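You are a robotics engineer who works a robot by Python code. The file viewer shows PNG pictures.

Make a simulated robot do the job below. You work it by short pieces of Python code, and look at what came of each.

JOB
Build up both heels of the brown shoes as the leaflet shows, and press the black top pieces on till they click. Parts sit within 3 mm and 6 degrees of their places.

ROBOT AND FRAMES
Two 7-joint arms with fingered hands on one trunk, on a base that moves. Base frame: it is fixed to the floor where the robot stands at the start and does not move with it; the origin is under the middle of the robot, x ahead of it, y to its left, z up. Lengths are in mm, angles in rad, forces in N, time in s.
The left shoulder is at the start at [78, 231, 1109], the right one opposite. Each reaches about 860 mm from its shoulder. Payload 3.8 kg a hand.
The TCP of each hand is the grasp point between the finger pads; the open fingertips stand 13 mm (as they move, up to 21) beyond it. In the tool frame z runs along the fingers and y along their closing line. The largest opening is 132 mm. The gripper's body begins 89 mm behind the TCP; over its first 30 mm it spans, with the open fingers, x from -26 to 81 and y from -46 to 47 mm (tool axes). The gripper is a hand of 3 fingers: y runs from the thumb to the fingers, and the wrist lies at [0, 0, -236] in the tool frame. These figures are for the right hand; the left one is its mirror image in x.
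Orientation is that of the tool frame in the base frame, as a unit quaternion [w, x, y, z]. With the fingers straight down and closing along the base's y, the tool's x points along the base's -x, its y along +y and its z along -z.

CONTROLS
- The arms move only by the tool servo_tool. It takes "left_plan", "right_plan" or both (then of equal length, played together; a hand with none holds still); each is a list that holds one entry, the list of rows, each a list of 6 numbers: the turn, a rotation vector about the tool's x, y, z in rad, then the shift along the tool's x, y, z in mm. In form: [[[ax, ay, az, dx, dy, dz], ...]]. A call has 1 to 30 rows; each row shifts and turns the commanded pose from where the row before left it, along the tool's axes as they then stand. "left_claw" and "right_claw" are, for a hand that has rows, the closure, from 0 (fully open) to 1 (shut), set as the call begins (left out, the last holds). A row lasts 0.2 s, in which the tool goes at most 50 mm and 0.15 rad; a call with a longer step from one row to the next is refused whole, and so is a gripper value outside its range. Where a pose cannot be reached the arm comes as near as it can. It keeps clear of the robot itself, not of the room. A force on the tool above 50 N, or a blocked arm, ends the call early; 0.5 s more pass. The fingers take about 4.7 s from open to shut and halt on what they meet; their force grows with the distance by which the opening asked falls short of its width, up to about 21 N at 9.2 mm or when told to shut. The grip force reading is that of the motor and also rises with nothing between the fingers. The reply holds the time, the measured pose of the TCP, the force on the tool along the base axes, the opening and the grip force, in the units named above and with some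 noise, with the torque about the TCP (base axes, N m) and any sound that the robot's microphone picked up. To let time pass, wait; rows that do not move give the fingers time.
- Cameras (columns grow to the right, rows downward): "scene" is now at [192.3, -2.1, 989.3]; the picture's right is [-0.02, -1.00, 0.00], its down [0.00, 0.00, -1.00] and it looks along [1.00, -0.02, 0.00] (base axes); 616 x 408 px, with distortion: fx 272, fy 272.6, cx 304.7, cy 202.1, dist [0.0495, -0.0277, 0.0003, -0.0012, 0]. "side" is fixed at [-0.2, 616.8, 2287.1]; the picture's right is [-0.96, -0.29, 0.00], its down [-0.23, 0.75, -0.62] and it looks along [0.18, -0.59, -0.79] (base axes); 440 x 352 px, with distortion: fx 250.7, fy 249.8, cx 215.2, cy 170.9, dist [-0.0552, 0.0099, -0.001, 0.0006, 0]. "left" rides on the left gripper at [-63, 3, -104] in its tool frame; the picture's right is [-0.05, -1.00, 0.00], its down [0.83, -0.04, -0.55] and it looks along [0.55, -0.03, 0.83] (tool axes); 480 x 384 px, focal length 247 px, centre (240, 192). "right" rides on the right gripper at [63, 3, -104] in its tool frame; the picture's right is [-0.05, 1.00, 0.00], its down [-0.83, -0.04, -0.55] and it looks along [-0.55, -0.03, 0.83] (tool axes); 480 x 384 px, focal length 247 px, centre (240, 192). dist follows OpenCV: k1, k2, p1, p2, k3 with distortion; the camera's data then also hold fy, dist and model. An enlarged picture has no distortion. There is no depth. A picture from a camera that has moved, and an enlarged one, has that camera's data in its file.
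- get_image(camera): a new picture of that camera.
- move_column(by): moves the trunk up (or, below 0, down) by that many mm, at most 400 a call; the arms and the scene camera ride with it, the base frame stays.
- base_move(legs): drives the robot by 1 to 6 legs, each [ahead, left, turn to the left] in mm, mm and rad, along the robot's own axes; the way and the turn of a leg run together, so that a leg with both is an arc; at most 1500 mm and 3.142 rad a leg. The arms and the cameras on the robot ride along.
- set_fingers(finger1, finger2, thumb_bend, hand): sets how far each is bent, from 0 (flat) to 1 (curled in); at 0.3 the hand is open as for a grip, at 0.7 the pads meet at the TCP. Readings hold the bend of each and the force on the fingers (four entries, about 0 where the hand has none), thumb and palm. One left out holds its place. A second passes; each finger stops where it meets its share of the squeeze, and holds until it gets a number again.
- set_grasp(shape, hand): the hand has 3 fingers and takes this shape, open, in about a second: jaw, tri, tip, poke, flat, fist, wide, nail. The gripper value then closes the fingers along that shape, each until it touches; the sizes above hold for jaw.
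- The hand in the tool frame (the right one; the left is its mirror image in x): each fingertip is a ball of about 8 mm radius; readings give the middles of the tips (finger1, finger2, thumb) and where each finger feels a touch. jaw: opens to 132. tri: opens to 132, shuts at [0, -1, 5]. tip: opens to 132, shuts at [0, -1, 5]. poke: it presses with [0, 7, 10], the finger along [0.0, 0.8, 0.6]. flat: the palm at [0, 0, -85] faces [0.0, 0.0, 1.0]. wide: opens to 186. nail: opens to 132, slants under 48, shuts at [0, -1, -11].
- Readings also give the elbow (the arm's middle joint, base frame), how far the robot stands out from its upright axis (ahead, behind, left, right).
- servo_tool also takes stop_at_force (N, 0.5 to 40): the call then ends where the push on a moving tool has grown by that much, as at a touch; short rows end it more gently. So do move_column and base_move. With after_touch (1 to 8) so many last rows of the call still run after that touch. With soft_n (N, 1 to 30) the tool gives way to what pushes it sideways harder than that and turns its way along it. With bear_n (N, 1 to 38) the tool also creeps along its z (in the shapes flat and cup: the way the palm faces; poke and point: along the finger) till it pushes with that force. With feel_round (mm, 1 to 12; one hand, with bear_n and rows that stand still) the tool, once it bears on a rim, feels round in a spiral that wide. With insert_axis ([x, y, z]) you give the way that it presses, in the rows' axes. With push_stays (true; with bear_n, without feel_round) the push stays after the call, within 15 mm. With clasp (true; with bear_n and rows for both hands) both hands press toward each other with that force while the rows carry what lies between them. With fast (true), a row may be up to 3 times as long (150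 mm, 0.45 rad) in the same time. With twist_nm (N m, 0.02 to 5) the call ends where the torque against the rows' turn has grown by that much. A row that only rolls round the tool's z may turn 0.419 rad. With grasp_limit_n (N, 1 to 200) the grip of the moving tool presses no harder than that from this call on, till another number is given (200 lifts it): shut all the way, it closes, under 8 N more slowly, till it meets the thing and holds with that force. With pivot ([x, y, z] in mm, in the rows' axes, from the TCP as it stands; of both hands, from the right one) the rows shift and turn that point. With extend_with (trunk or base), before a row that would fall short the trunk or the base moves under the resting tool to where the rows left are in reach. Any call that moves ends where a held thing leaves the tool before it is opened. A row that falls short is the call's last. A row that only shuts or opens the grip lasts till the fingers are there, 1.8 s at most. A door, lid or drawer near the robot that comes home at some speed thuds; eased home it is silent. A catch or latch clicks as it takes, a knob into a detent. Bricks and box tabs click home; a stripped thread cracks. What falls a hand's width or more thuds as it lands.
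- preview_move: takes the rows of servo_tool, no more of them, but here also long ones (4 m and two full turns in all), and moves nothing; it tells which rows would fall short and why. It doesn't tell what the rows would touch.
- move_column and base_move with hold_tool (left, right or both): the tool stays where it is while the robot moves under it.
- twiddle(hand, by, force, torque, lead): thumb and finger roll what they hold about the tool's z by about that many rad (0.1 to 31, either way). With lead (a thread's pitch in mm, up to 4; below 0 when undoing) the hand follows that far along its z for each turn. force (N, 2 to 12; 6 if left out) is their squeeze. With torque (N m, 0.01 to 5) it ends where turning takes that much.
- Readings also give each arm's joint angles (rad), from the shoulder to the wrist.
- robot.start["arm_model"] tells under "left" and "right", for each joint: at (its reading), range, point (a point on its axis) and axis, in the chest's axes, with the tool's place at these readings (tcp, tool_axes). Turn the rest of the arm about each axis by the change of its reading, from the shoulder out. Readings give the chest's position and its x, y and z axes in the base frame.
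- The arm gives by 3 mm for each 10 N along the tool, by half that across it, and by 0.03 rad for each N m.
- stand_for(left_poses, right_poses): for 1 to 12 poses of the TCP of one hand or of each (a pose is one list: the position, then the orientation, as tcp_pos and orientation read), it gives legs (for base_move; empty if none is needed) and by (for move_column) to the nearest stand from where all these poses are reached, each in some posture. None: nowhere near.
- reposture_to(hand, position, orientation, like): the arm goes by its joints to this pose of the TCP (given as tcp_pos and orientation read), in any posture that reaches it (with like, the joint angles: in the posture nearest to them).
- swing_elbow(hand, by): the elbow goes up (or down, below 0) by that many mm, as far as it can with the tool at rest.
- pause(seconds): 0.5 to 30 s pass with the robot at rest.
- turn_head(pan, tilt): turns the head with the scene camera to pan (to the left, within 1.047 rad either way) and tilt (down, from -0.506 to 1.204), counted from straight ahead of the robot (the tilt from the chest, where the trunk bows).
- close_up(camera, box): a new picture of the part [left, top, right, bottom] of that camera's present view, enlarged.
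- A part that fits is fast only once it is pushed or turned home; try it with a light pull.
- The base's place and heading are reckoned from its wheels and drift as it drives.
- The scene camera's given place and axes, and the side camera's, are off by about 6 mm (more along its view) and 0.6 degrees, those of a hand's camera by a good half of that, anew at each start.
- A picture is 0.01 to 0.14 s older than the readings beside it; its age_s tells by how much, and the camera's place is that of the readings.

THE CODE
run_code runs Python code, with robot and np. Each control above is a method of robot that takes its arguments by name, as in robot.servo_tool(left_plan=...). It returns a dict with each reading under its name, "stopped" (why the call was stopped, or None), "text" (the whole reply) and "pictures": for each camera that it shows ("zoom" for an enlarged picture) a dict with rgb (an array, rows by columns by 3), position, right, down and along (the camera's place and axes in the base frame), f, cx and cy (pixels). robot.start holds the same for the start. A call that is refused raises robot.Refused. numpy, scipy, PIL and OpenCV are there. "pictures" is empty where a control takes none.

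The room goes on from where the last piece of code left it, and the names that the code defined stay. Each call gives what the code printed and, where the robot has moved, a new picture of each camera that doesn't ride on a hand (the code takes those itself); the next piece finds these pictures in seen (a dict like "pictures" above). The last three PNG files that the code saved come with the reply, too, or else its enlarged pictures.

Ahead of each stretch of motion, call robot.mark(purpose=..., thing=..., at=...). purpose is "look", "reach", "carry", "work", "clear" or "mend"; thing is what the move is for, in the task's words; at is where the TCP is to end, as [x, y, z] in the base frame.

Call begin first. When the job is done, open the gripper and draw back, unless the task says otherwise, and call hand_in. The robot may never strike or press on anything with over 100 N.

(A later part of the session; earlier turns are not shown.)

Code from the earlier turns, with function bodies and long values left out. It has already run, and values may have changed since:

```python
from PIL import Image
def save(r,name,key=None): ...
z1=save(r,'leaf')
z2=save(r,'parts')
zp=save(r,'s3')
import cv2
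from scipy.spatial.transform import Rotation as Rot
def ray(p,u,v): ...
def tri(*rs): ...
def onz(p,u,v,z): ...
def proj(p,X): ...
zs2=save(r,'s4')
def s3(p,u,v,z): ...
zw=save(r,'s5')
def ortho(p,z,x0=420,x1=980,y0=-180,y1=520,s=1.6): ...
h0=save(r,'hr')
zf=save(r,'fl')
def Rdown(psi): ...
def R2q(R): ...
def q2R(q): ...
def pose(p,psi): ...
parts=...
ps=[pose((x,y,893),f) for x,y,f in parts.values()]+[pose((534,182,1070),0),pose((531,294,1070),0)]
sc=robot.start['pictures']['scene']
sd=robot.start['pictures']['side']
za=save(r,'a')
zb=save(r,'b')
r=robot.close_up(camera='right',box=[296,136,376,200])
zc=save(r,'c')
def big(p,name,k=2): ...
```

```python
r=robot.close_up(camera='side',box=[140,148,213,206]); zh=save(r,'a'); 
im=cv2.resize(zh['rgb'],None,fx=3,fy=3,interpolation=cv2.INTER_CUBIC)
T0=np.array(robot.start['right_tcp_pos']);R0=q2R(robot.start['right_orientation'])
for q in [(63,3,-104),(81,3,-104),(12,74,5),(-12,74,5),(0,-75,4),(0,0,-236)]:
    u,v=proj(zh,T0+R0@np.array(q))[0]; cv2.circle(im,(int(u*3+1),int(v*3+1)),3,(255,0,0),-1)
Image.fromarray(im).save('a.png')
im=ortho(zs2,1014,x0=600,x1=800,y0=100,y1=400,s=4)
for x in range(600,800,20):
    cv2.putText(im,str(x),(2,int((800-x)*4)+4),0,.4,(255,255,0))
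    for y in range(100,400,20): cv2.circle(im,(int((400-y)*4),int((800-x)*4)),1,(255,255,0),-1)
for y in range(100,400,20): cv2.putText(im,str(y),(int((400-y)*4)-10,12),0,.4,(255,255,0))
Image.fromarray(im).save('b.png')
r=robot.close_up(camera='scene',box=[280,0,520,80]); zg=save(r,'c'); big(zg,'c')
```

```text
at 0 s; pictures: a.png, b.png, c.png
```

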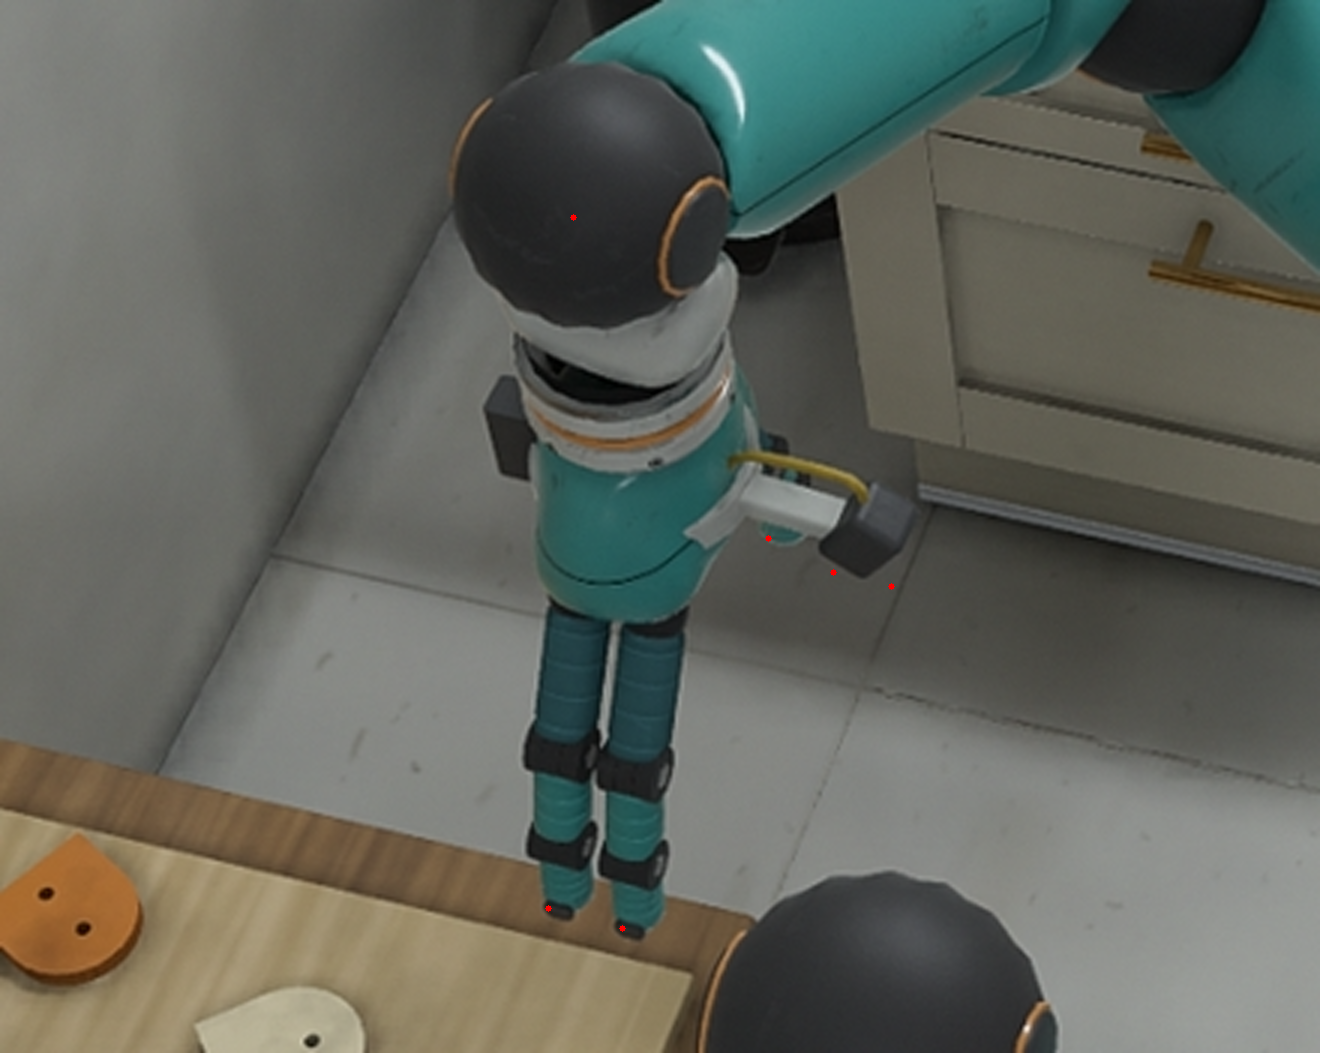

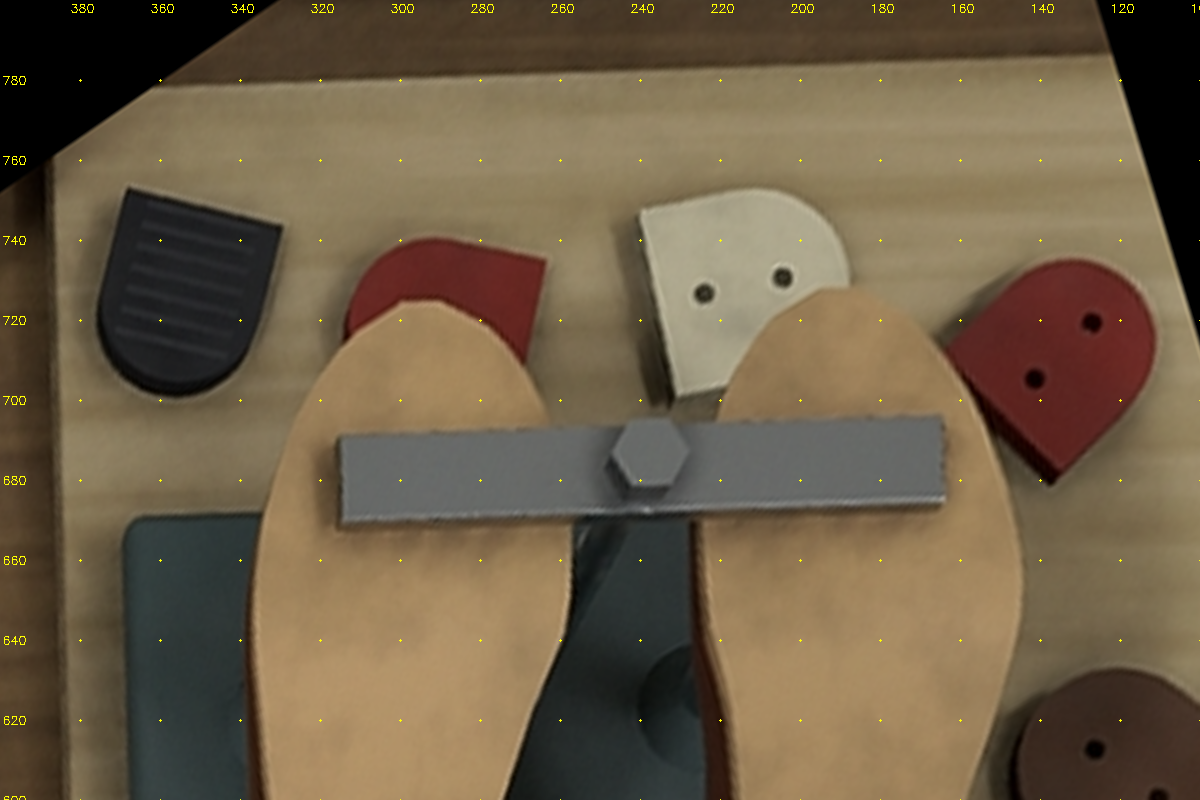

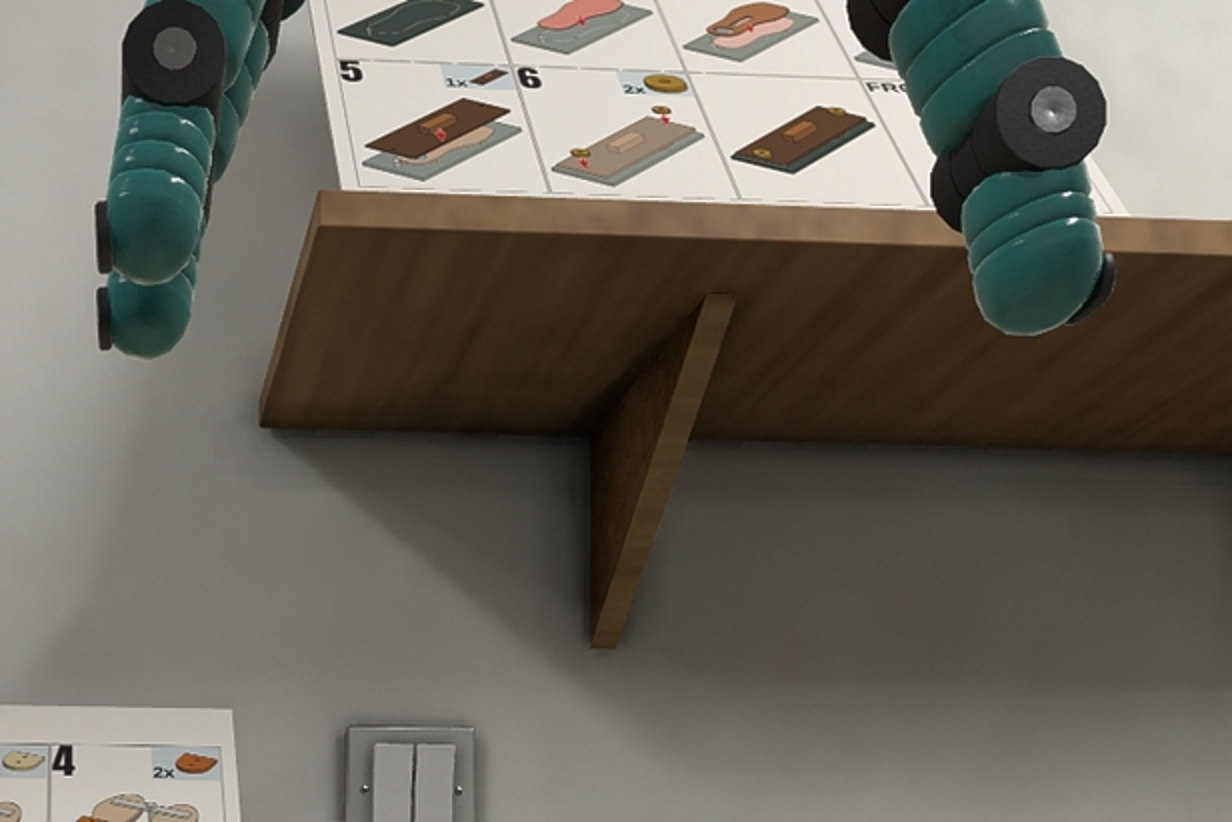

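```python
th=0.40
V=np.array([[np.sin(th)/th,-(1-np.cos(th))/th],[(1-np.cos(th))/th,np.sin(th)/th]])
v=np.linalg.solve(V,np.array([147.,262.]))
robot.mark(purpose='reach',thing='brown heel lift',at=[577,359,1132])
r=robot.base_move(legs=[[float(v[0]),float(v[1]),th]]); print(r['text'])
robot.mark(purpose='look',thing='heels of the brown shoes',at=r['right_tcp_pos'])
r=robot.turn_head(pan=-0.85,tilt=0.0); print(r['text']); last=r
r=robot.get_image(camera='right'); h1=save(r,'a'); big(h1,'a')
```

```text
clock: 2.9
left_tcp_pos: [295.4, 528.1, 1222.0]
left_orientation: [0.001, -0.201, 0.98, -0.002]
left_force: [0.1, 0.6, -0.9]
left_moment: [-0.01, -0.01, -0.01]
left_grip_width: 132.0
left_gripper_force: 0.1
left_shape: jaw
left_bend: [0.3, 0.3, 0.3]
left_finger forces: [0.0, 0.0, 0.1, 0.0, 0.0, 0.0]
left_fingertips: [[-12.0, 73.9, 5.0], [12.7, 74.2, 5.7], [-0.2, -75.5, 3.3]]
left_joint angles: [2.831, 1.403, -1.176, 1.993, -0.499, 2.011, -0.028]
left_elbow: [173.7, 758.3, 1306.0]
right_tcp_pos: [575.8, 359.6, 1132.1]
right_orientation: [-0.001, -0.199, 0.98, 0.001]
right_force: [-0.4, 0.0, 0.1]
right_moment: [0.0, 0.02, 0.01]
right_grip_width: 131.9
right_gripper_force: 0.1
right_shape: jaw
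right_bend: [0.3, 0.3, 0.3]
right_finger forces: [0.1, 0.0, 0.0, 0.0, 0.1, 0.0]
right_fingertips: [[11.7, 74.0, 4.3], [-11.9, 73.9, 4.7], [0.2, -75.1, 3.5]]
right_joint angles: [2.3, 0.922, -0.988, 1.644, 2.021, -2.011, -0.164]
right_elbow: [610.2, 94.1, 1230.6]
trunk travel left (down, up): [-386.0, 95.0]
robot x, y, heading: [146.5, 261.9, 0.404]
stands out: [475.0, 280.0, 515.0, 407.0]
chest position: [183.2, 276.6, 1086.1]
chest axes: [[0.8296, 0.3545, -0.4313], [-0.393, 0.9196, -0.0002], [0.3966, 0.1696, 0.9022]]
head pan, tilt: [-0.021, -0.002]
clock: 4.4
left_tcp_pos: [295.1, 528.0, 1222.1]
left_orientation: [0.001, -0.201, 0.98, -0.002]
left_force: [0.5, 0.3, 1.2]
left_moment: [0.02, 0.0, 0.0]
left_grip_width: 132.0
left_gripper_force: 0.1
left_shape: jaw
left_bend: [0.3, 0.3, 0.3]
left_finger forces: [0.1, 0.0, 0.0, 0.0, 0.0, 0.1]
left_fingertips: [[-12.0, 73.9, 5.0], [12.7, 74.2, 5.7], [-0.2, -75.5, 3.3]]
left_joint angles: [2.831, 1.403, -1.176, 1.993, -0.499, 2.011, -0.028]
left_elbow: [173.7, 758.3, 1306.0]
right_tcp_pos: [575.6, 359.5, 1132.3]
right_orientation: [-0.001, -0.199, 0.98, 0.001]
right_force: [0.0, 0.0, -0.3]
right_moment: [0.0, -0.02, -0.01]
right_grip_width: 131.9
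right_gripper_force: 0.0
right_shape: jaw
right_bend: [0.3, 0.3, 0.3]
right_finger forces: [0.0, 0.0, 0.0, 0.0, 0.1, 0.0]
right_fingertips: [[11.7, 74.0, 4.3], [-11.9, 73.9, 4.7], [0.2, -75.1, 3.5]]
right_joint angles: [2.3, 0.922, -0.988, 1.644, 2.021, -2.011, -0.164]
right_elbow: [612.5, 93.8, 1231.4]
trunk travel left (down, up): [-386.0, 95.0]
robot x, y, heading: [146.5, 262.2, 0.404]
stands out: [474.0, 280.0, 515.0, 407.0]
chest position: [183.0, 276.6, 1086.1]
chest axes: [[0.8297, 0.3547, -0.431], [-0.3931, 0.9195, 0.0], [0.3963, 0.1694, 0.9024]]
head pan, tilt: [-0.798, -0.002]
cut short: leg 1
at 4 s; pictures: scene, side, a.png
```

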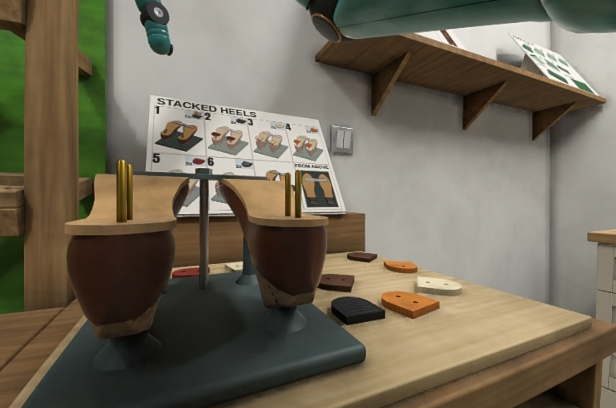

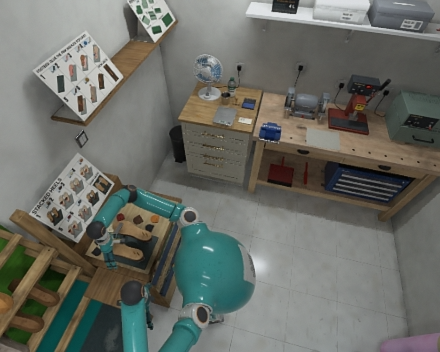

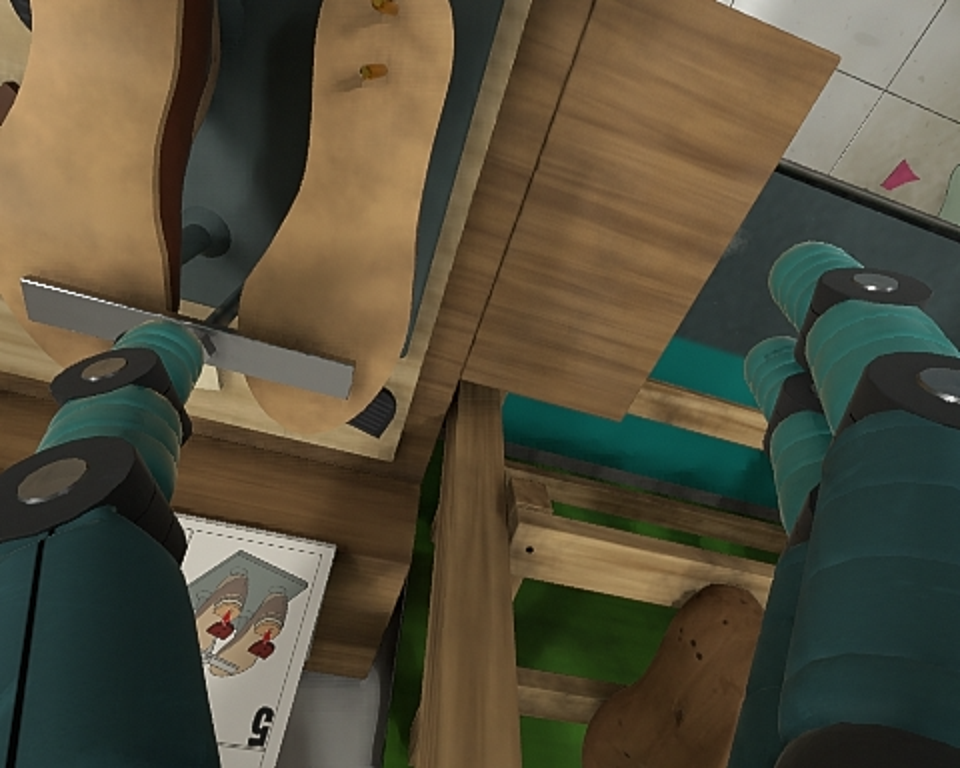

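```python
from scipy.interpolate import PchipInterpolator
def cur(r=None):
    r=r or last
    return np.array(r['right_tcp_pos'],float), q2R(r['right_orientation'])
def yaw_of(R,near):
    a=np.degrees(np.arctan2(R[1,0],R[0,0])); return a+360*round((near-a)/360)
def rows_from(p,R,poses):
    rows=[]
    for q,S in poses:
        rows.append([float(x) for x in np.r_[Rot.from_matrix(R.T@S).as_rotvec(),R.T@(np.array(q)-p)]]); p,R=np.array(q,float),S
    return rows
def path(p0,psi0,wps,step=36.,rstep=8.0):
    W=np.array([list(p0)+[psi0]]+[list(w) for w in wps],float)
    d=np.maximum(np.linalg.norm(np.diff(W[:,:3],axis=0),axis=1)/step,np.abs(np.diff(W[:,3]))/rstep)+1e-6
    t=np.r_[0,np.cumsum(d)]; f=PchipInterpolator(t,W)
    tt=np.linspace(0,t[-1],600); Q=f(tt)
    c=np.r_[0,np.cumsum(np.maximum(np.linalg.norm(np.diff(Q[:,:3],axis=0),axis=1)/step,np.abs(np.diff(Q[:,3]))/rstep))]
    n=max(1,int(np.ceil(c[-1])))
    Q=f(np.interp(np.linspace(0,c[-1],n+1)[1:],c,tt))
    return [(q[:3],Rdown(q[3])) for q in Q]
def show(r):
    p,R=cur(r)
    print('t',r['clock'],'p',p,'psi %.2f'%yaw_of(R,180),'tilt',np.degrees(R[:2,2]),'F',r['right_force'],'M',r['right_moment'],'w',r['right_grip_width'],'g',r['right_gripper_force'],'stop',r['stopped'])
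    print('   tips',r['right_fingertips'],'ff',r['right_finger forces'],'j',r['right_joint angles'],'chest',r['chest position'])
    known=('clock','left_','right_tcp_pos','right_orientation','right_force:','right_moment','right_grip','right_shape','right_bend','right_finger','right_joint','right_elbow','trunk','robot x','stands','chest','head')
    for l in r['text'].split('\n'):
        if not l.startswith(known): print('   >>',l)
np.set_printoptions(precision=4)
for i in range(3):
    p=robot.get_image(camera='right')['pictures']['right']; print(p['position'],p['right'],p['down'],p['along'])
p,R=cur(); print(R.T@(h1['position']-p), R.T@np.c_[h1['right'],h1['down'],h1['along']])
print(R0.T@(h0['position']-T0), R0.T@np.c_[h0['right'],h0['down'],h0['along']])
np.set_printoptions(precision=2)
rows=rows_from(p,R,path(p,yaw_of(R,200),[(555,280,1090,181),(570,190,1080,135),(640,80,1050,70),(666,62,950,52)]))
print(len(rows),robot.preview_move(right_plan=[rows])['text'])
r=robot.close_up(camera='scene',box=[74,155,176,223]); sL0=save(r,'a'); big(sL0,'a')
r=robot.close_up(camera='scene',box=[240,160,342,228]); sR0=save(r,'b'); big(sR0,'b')
r=robot.close_up(camera='right',box=[150,0,230,64]); hL1=save(r,'c'); big(hL1,'c')
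print({k:v for k,v in sL0.items() if k!='rgb'})
```

```text
[ 517.1  337.  1236.4] [-0.3423  0.9396  0.002 ] [0.7819 0.2837 0.5552] [ 0.5211  0.1916 -0.8318]
[ 517.1  337.  1236.4] [-0.3423  0.9396  0.002 ] [0.7819 0.2837 0.5552] [ 0.5211  0.1916 -0.8318]
[ 517.1  337.  1236.4] [-0.3423  0.9396  0.002 ] [0.7819 0.2837 0.5552] [ 0.5211  0.1916 -0.8318]
[  62.8051    2.3447 -103.9968] [[-0.0513 -0.8298 -0.5559]
 [ 0.9987 -0.0424 -0.0288]
 [ 0.0003 -0.5566  0.8309]]
[  62.2095    4.7842 -104.2905] [[-0.0502 -0.8304 -0.555 ]
 [ 0.9987 -0.0413 -0.0285]
 [ 0.0007 -0.5558  0.8313]]
20 every row is in reach
right fingertips at the last pose, as now bent (base frame): [[732.0, 25.0, 945.0], [718.0, 6.0, 945.0], [608.0, 107.0, 946.0]]
{'position': array([324.9, 262.8, 989.3]), 'right': array([-0.38, -0.92,  0.  ]), 'down': array([ 0., -0., -1.]), 'along': array([ 0.92, -0.38,  0.  ]), 'f': 1666.1, 'cx': 1387.3, 'cy': 284.3, 'age_s': 0.032}
at 4 s; pictures: scene, side, a.png, b.png, c.png
```

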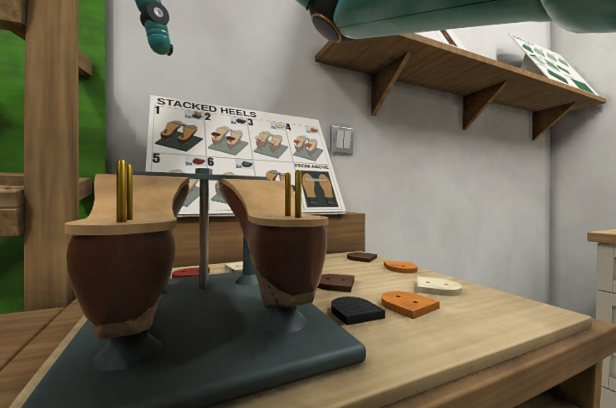

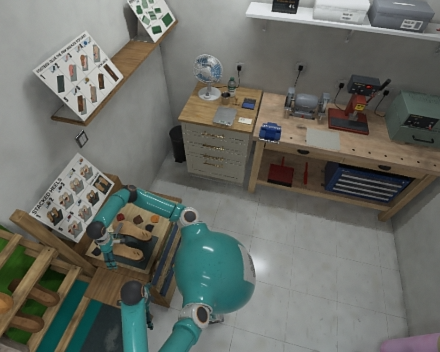

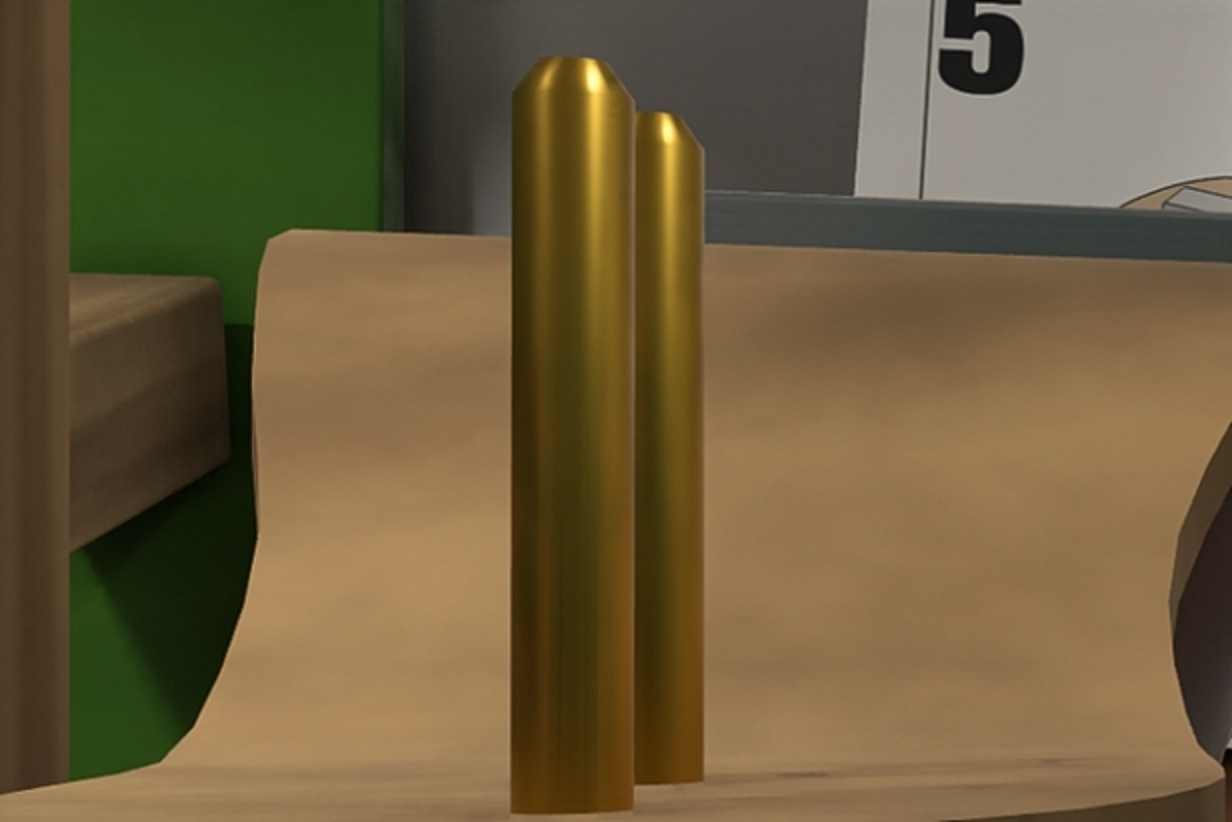

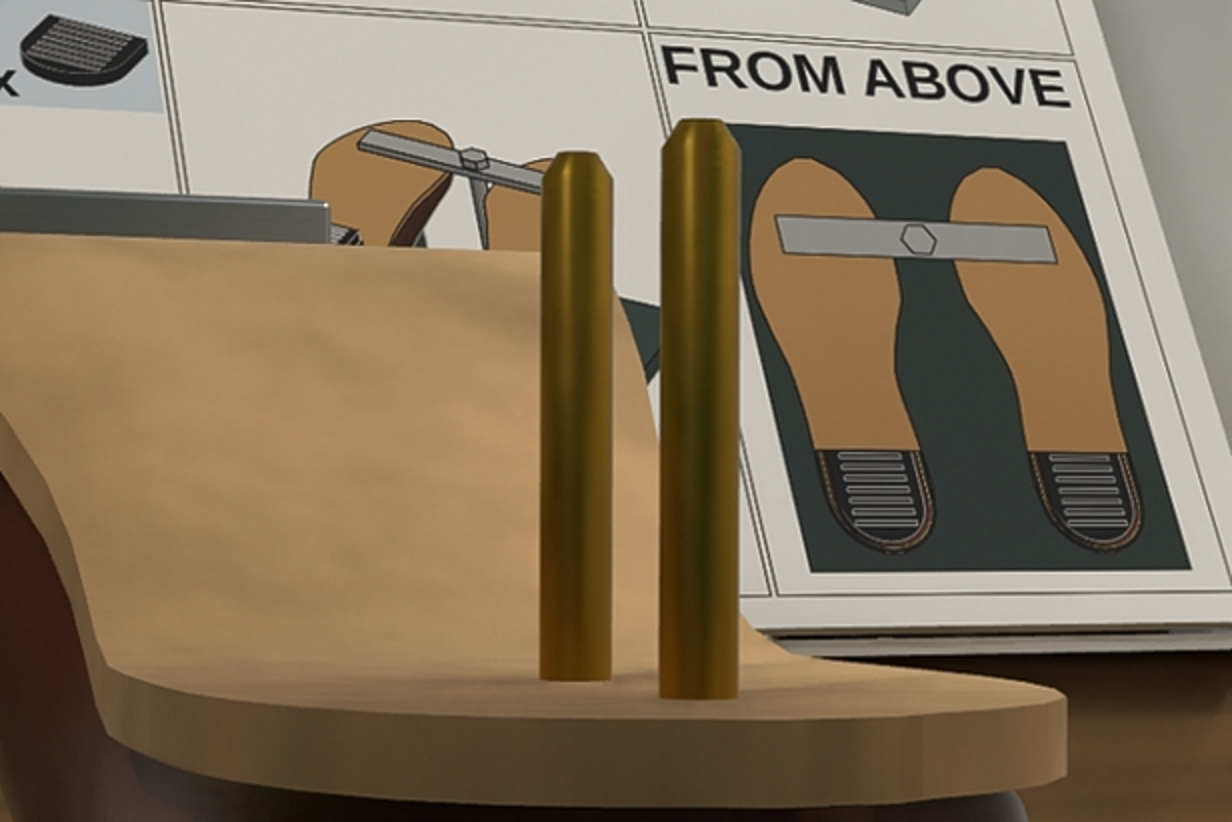

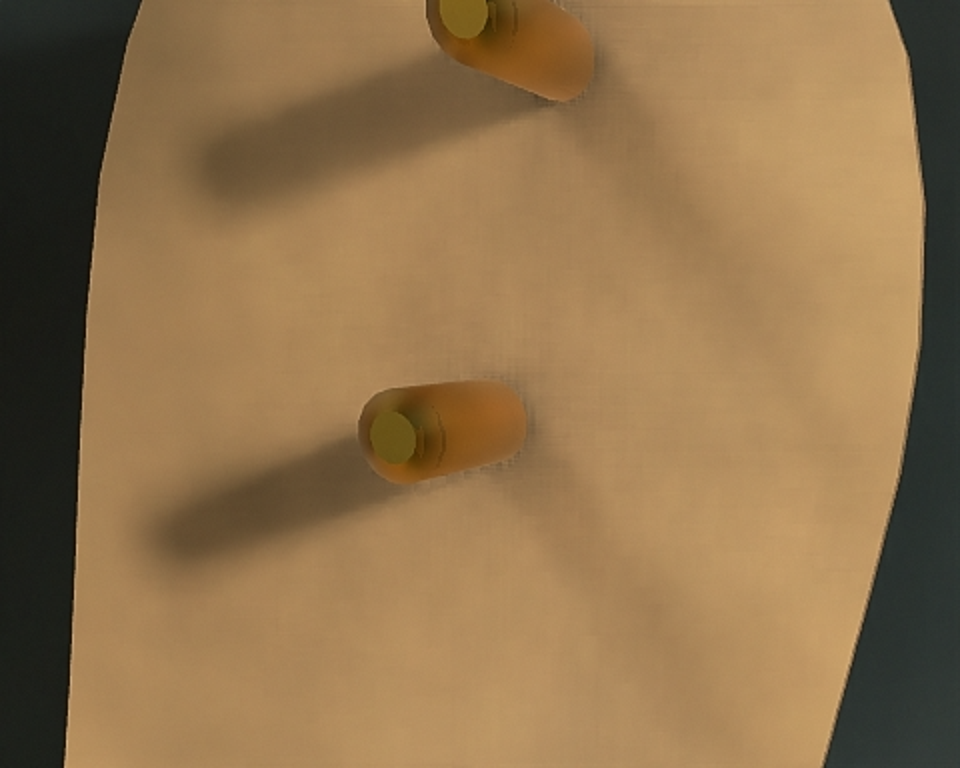

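```python
PSI=[203.]
CAM_T=np.array([62.8,2.6,-104.1]); CAM_R=Rot.from_matrix(np.array([[-0.0508,-0.8301,-0.5554],[0.9987,-0.0418,-0.0286],[0.0005,-0.5562,0.8311]])).as_matrix()
def cam(): return robot.get_image(camera='right')['pictures']['right']
def camRT(p): return Rot.from_matrix(np.c_[p['right'],p['down'],p['along']]).as_matrix(), np.array(p['position'],float)
def toolpose(p=None):
    Rc,t=camRT(p or cam()); R=Rc@CAM_R.T; return t-R@CAM_T,R
LOG=[]
def servo(rows,**kw):
    global last
    r=robot.servo_tool(right_plan=[rows],**kw); last=r
    PSI[0]=yaw_of(cur()[1],PSI[0]-np.degrees(sum(x[2] for x in rows)))
    show(r); c=cam(); LOG.append((cur(r),camRT(c))); return r
def go(wps,step=36.,rstep=8.,extra=0,**kw):
    p,R=cur(); rows=rows_from(p,R,path(p,yaw_of(R,PSI[0]),wps,step,rstep))+[[0.]*6]*extra
    t=robot.preview_move(right_plan=[rows])['text']
    if not t.startswith('every row'): raise Exception(t)
    return servo(rows,**kw)
def look(X,half,camera='right'):
    c=robot.get_image(camera=camera)['pictures'][camera]; H,W=c['rgb'].shape[:2]
    u,v=proj(c,np.array(X,float))[0]; d=(np.array(X)-c['position'])@c['along']
    h=min(max(half*c['f']/d,H/12),H/2); w=h*W/H
    u=np.clip(u,w,W-w); v=np.clip(v,h,H-h)
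    return robot.close_up(camera=camera,box=[int(round(u-w)),int(round(v-h)),int(round(u+w)),int(round(v+h))])['pictures']['zoom']
robot.mark(purpose='reach',thing='brown heel lift',at=[666,62,895])
r=go([(548,288,1068,179)],right_claw=0.4)
pL1=look((531,294,1010),25); big(pL1,'a'); big(cam(),'b'); print(toolpose()[0],yaw_of(toolpose()[1],180))
```

```text
t 5.5 p [ 547.8  285.2 1068.4] psi 178.97 tilt [ 0.11 -0.12] F [-1.1, 0.4, -0.5] M [0.0, 0.0, 0.0] w 90.4 g 4.7 stop None
   tips [[12.2, 49.9, 4.7], [-11.8, 49.9, 5.5], [-1.0, -53.8, 4.7]] ff [0.0, 0.0, 0.0, 0.0, 0.1, 0.0] j [2.302, 1.223, -1.152, 2.063, 2.128, -1.77, 0.297] chest [182.4, 275.8, 1086.1]
   >> right joints allow a turn about the tool's z of: [2.967, -3.316]
[ 546.48  288.07 1069.06] 179.15649636465199
at 6 s; pictures: scene, side, a.png, b.png
```

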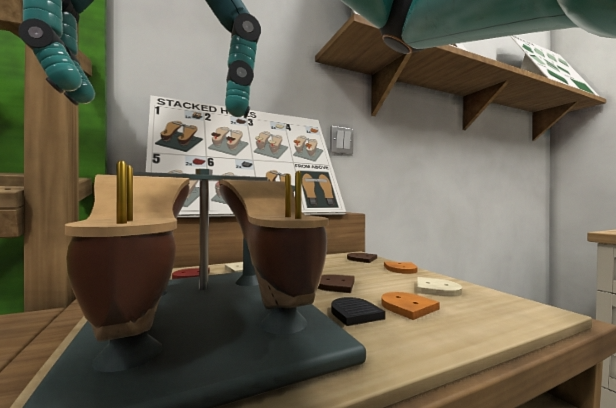

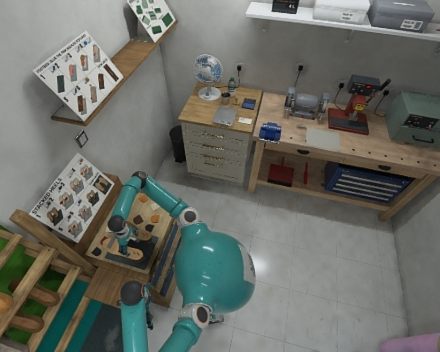

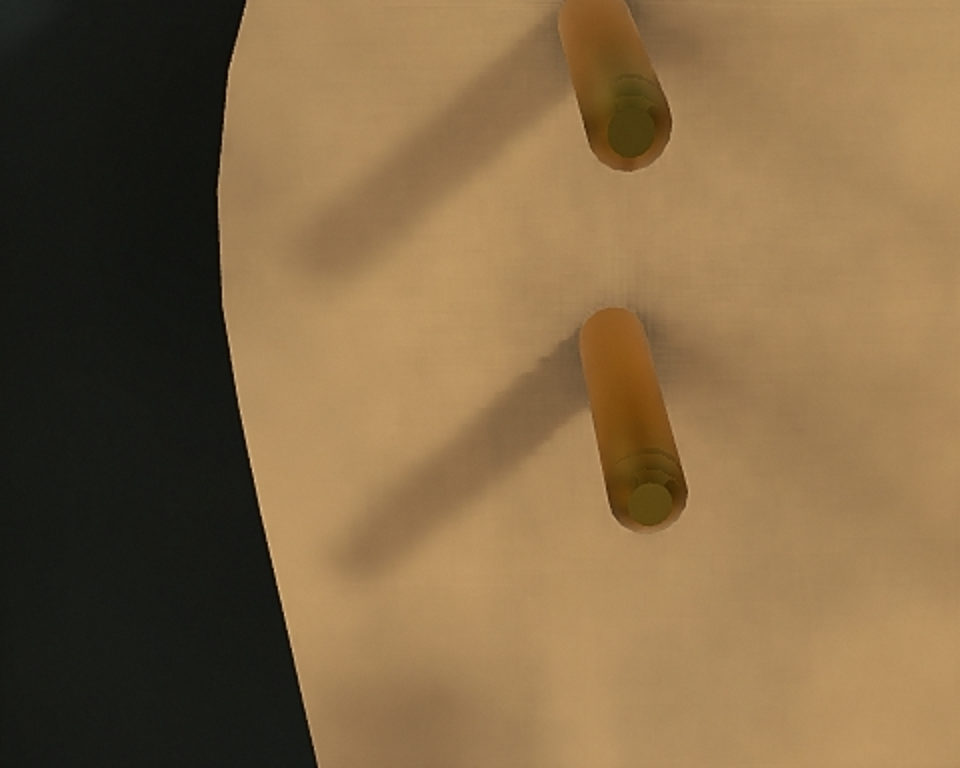

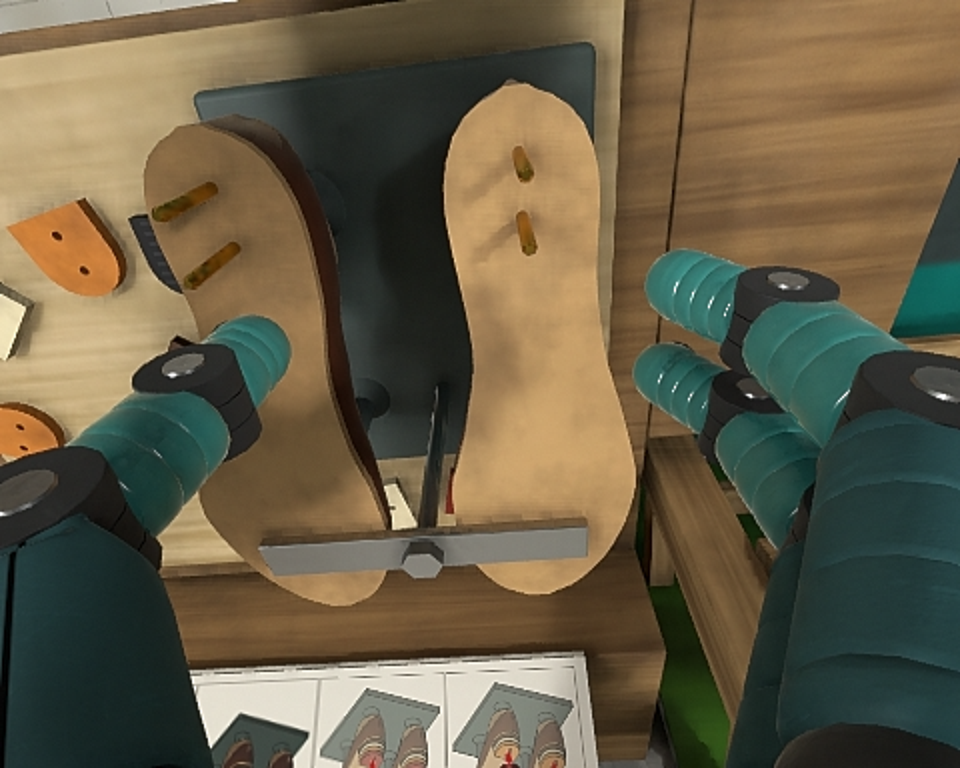

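```python
for i in range(3):
    c=cam(); print(toolpose(c)[0],yaw_of(toolpose(c)[1],180),c['age_s'])
def shots(X,half,n=1): return look(X,half)
pL1b=look((527,302,1015),20); pR1=look((533,190,1015),20)
print(pL1['position'],pL1b['position'],pR1['position'])
big(pL1b,'a');big(pR1,'b')
for p,uv in [(pL1,(630,131)),(pL1,(650,504)),(hL1,(463,12)),(hL1,(393,437))]:
    print(onz(p,(uv[0]-.5)/2,(uv[1]-.5)/2,1015.6))
print([k for k in last])
```

```text
[ 546.48  288.07 1069.06] 179.15649636465199 0.022
[ 546.48  288.07 1069.06] 179.15649636465199 0.022
[ 546.48  288.07 1069.06] 179.15649636465199 0.022
[ 483.8  291.7 1173.2] [ 483.8  291.7 1173.2] [ 483.8  291.7 1173.2]
[ 514.87  303.16 1015.6 ]
[ 537.69  304.13 1015.6 ]
[ 515.03  297.93 1015.6 ]
[ 537.33  298.75 1015.6 ]
['stopped', 'text', 'clock', 'left_tcp_pos', 'left_orientation', 'left_force', 'left_moment', 'left_grip_width', 'left_gripper_force', 'left_shape', 'left_bend', 'left_finger forces', 'left_fingertips', 'left_joint angles', 'left_elbow', 'right_tcp_pos', 'right_orientation', 'right_force', 'right_moment', 'right_grip_width', 'right_gripper_force', 'right_shape', 'right_bend', 'right_finger forces', 'right_fingertips', 'right_joint angles', 'right_elbow', "right joints allow a turn about the tool's z of", 'trunk travel left (down, up)', 'robot x, y, heading', 'stands out', 'chest position', 'chest axes', 'head pan, tilt', 'pictures']
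at 6 s; pictures: a.png, b.png
```

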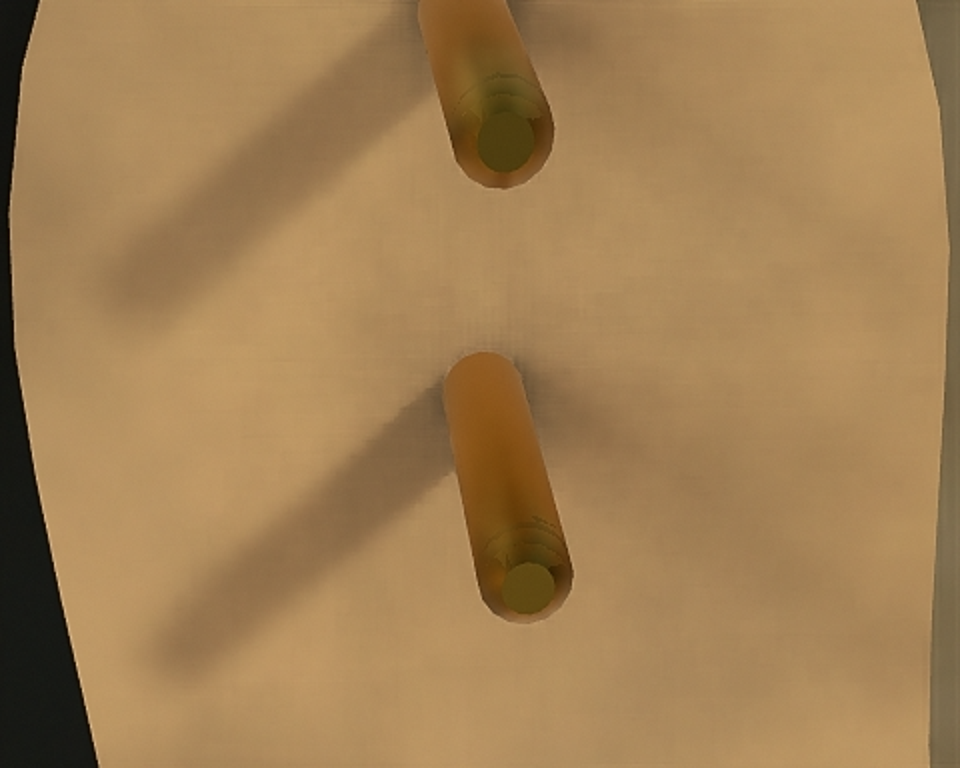

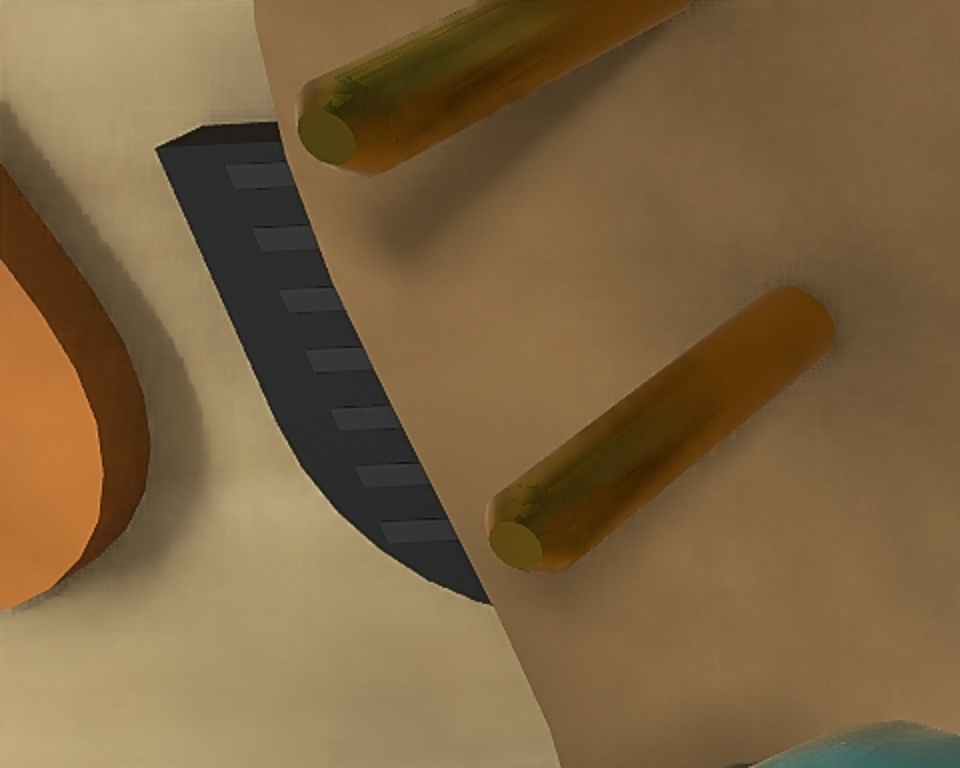

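```python
def pause(s=0.5,quiet=True):
    global last
    last=robot.pause(seconds=s)
    if not quiet: show(last)
    return last
ref=None
for i in range(5):
    z=robot.close_up(camera='right',box=[222,70,302,134])['pictures']['zoom']
    g=cv2.cvtColor(z['rgb'],cv2.COLOR_RGB2GRAY).astype(np.float32)
    if ref is None: ref=g
    m=cv2.matchTemplate(g,ref[280:340,215:285],cv2.TM_CCOEFF_NORMED); 
    s=robot.get_image(camera='scene')['pictures']['scene']
    print(last['clock'],last['right_tcp_pos'],last['right_orientation'],'cam->',toolpose(z)[0],'%.2f'%yaw_of(toolpose(z)[1],180),'img',cv2.minMaxLoc(m)[3],last['robot x, y, heading'],last['chest position'],s['position'],last['right_grip_width'])
    if i<4: pause()
```

```text
5.5 [547.8, 285.2, 1068.4] [0.001, 0.009, 1.0, -0.001] cam-> [ 546.48  288.07 1069.06] 179.16 img (215, 280) [146.6, 262.1, 0.404] [182.4, 275.8, 1086.1] [325.  262.8 990. ] 90.4
6.2 [546.4, 286.3, 1068.4] [0.001, 0.006, 1.0, -0.001] cam-> [ 546.46  288.22 1069.14] 179.21 img (214, 279) [146.5, 262.2, 0.404] [182.4, 275.9, 1086.1] [325.  262.8 990.1] 78.5
6.8 [546.4, 286.4, 1068.4] [0.001, 0.006, 1.0, -0.001] cam-> [ 546.46  288.23 1069.14] 179.23 img (214, 280) [146.5, 262.2, 0.404] [182.4, 275.9, 1086.1] [325.  262.8 990.1] 78.5
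7.3 [546.4, 286.4, 1068.4] [0.001, 0.006, 1.0, -0.001] cam-> [ 546.46  288.23 1069.14] 179.23 img (214, 280) [146.5, 262.2, 0.404] [182.4, 275.9, 1086.1] [325.  262.8 990.1] 78.5
7.8 [546.4, 286.3, 1068.4] [0.001, 0.006, 1.0, -0.001] cam-> [ 546.46  288.23 1069.24] 179.23 img (214, 280) [146.5, 262.2, 0.404] [182.4, 275.9, 1086.1] [325.  262.8 990.1] 78.5
at 8 s; pictures: scene, side, 060_zoom.png, 063_zoom.png, 066_zoom.png
```

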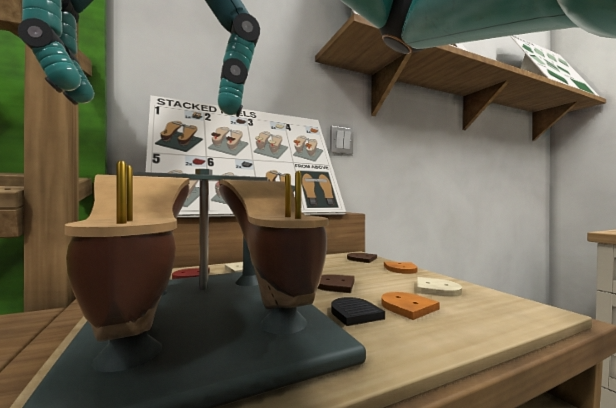

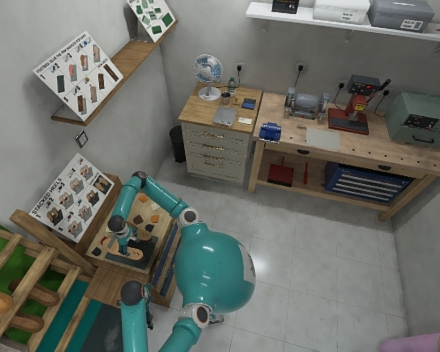

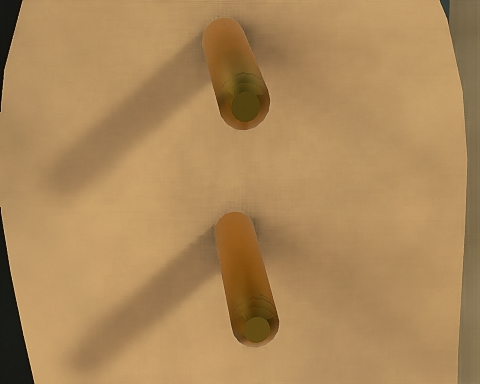

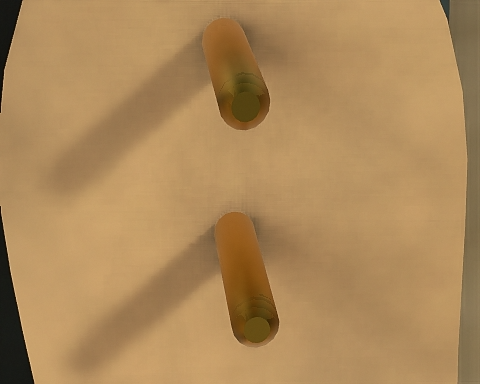

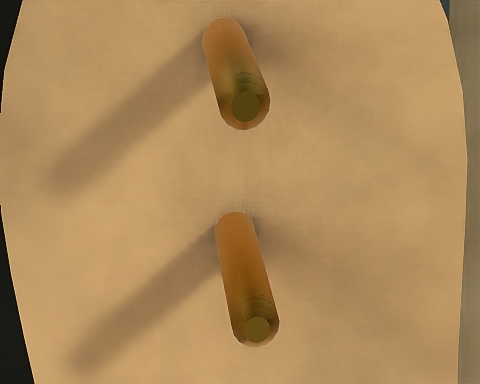

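```python
from scipy import ndimage as ndi
from scipy.optimize import least_squares
def patch(p,X,half,s=16):
    n=int(half*s); g=np.arange(-n,n+1)/s
    xx,yy=np.meshgrid(X[0]+g,X[1]-g)
    uv=proj(p,np.c_[xx.ravel(),yy.ravel(),np.full(xx.size,X[2])]).reshape(len(g),len(g),2).astype(np.float32)
    return cv2.remap(p['rgb'],uv[...,0],uv[...,1],cv2.INTER_CUBIC,borderMode=cv2.BORDER_REPLICATE),n
DBG=[]
def findcirc(p,X,kind,search=7):
    s=16 if kind=='pin' else 10; r0=1.3 if kind=='pin' else 2.8
    im,n=patch(p,X,search+r0+1,s); f=cv2.GaussianBlur(im.astype(np.float32),(0,0),1.0)
    gx=cv2.Sobel(f,cv2.CV_32F,1,0)/8; gy=cv2.Sobel(f,cv2.CV_32F,0,1)/8
    best=None
    if kind=='pin':
        a=(gx*gx-gy*gy).sum(2); b=(2*gx*gy).sum(2); m=(gx*gx+gy*gy).sum(2); a/=m+2; b/=m+2; mm=m/(m+2)
    else:
        a=gx.sum(2);b=gy.sum(2);m=np.hypot(a,b); a=a/(m+6);b=b/(m+6)
    for r in r0*s*np.array([.92,.96,1,1.04,1.08]):
        k=int(r+4); yy,xx=np.mgrid[-k:k+1,-k:k+1]; d=np.hypot(xx,yy); t=np.arctan2(yy,xx); w=np.exp(-(d-r)**2/2); w/=w.sum()
        h=2 if kind=='pin' else 1
        S=cv2.filter2D(a,-1,(w*np.cos(h*t)).astype(np.float32))+cv2.filter2D(b,-1,(w*np.sin(h*t)).astype(np.float32))
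        S2=S.copy()
        if kind=='pin':
            wi=(d<r-5)*1.; S2-=.5*cv2.filter2D(mm,-1,(wi/wi.sum()).astype(np.float32))
        S2[:k]=S2[-k:]=-9;S2[:,:k]=S2[:,-k:]=-9
        j,i=np.unravel_index(S2.argmax(),S.shape)
        if best is None or S2[j,i]>best[0]:
            di=np.clip(.5*(S[j,i-1]-S[j,i+1])/(S[j,i-1]-2*S[j,i]+S[j,i+1]),-1,1); dj=np.clip(.5*(S[j-1,i]-S[j+1,i])/(S[j-1,i]-2*S[j,i]+S[j+1,i]),-1,1)
            best=(S2[j,i],i+di,j+dj,r)
    sc_,i,j,r=best
    Y=np.array([X[0]+(i-n)/s,X[1]-(j-n)/s,X[2]])
    d=im.copy()
    for t in np.arange(0,6.28,.4): cv2.circle(d,(int(round(i+r*np.cos(t))),int(round(j+r*np.sin(t)))),0,(0,255,255))
    DBG.append(cv2.resize(cv2.getRectSubPix(d,(100,100),(float(round(i)),float(round(j)))),(200,200),interpolation=cv2.INTER_NEAREST))
    return Y,float(sc_),r/s
def dbg(name='dbg'):
    if DBG:
        L=DBG+[np.zeros((200,200,3),np.uint8)]*(-len(DBG)%4)
        Image.fromarray(np.vstack([np.hstack(L[i:i+4]) for i in range(0,len(L),4)])).save(name+'.png')
    DBG.clear()
def ncoord(p,Y):
    u,v=proj(p,Y)[0]; return np.array([(u+.5-p['cx'])/p['f'],(v+.5-p['cy'])/p['f']])
VIEWS=[]
def newview(c=None,rd=None):
    VIEWS.append(dict(cam=camRT(c or cam()),rd=cur(rd),obs={},j=(rd or last)['right_joint angles'])); return VIEWS[-1]
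LM={'L0':np.array([514.5,301,1020.]),'L1':np.array([536.5,302,1020.]),'R0':np.array([519,190,1020.]),'R1':np.array([541,191,1020.])}
for k,(x,y,f) in parts.items():
    d=np.array([np.cos(np.radians(f)),np.sin(np.radians(f)),0]); c=np.array([x-3,y+7,885.])
    LM[k+'0']=c-11*d; LM[k+'1']=c+11*d
def observe(name,V=None,p=None,search=7,half=22):
    V=V or VIEWS[-1]
    p=p or look((LM[name+'0']+LM[name+'1'])/2,half); out=[]
    for i in '01':
        Y,s,r=findcirc(p,LM[name+i],'pin' if name in 'LR' else 'hole',search)
        if s>(.25 if name in 'LR' else .3): V['obs'][name+i]=ncoord(p,Y)
        out.append(Y); print(name+i,Y,'score %.2f r %.2f'%(s,r),end=' | ')
    d=out[1]-out[0]; print('sp %.2f ang %.2f'%(np.linalg.norm(d),np.degrees(np.arctan2(d[1],d[0]))))
    V.setdefault('pics',{})[name]=p
    return out
rd1={'right_tcp_pos':[575.6,359.5,1132.3],'right_orientation':[-0.001,-0.199,0.98,0.001],'right_joint angles':robot.start['right_joint angles']}
V=newview(hL1,rd1); observe('L',p=hL1); V['obs'].pop('L0',None)
newview(); observe('L'); observe('R'); observe('or1',search=9); dbg()
```

```text
L0 [ 514.87  298.63 1020.  ] score 0.51 r 1.40 | L1 [ 536.95  299.51 1020.  ] score 0.69 r 1.35 | sp 22.10 ang 2.28
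L0 [ 514.02  302.91 1020.  ] score 0.65 r 1.35 | L1 [ 536.15  303.81 1020.  ] score 0.72 r 1.35 | sp 22.15 ang 2.32
R0 [ 518.47  190.49 1020.  ] score 0.74 r 1.35 | R1 [ 540.5   191.43 1020.  ] score 0.77 r 1.35 | sp 22.05 ang 2.43
or10 [577.53  43.68 885.  ] score 0.90 r 2.80 | or11 [556.07  38.51 885.  ] score 0.90 r 2.80 | sp 22.07 ang -166.45
at 8 s; pictures: dbg.png
```

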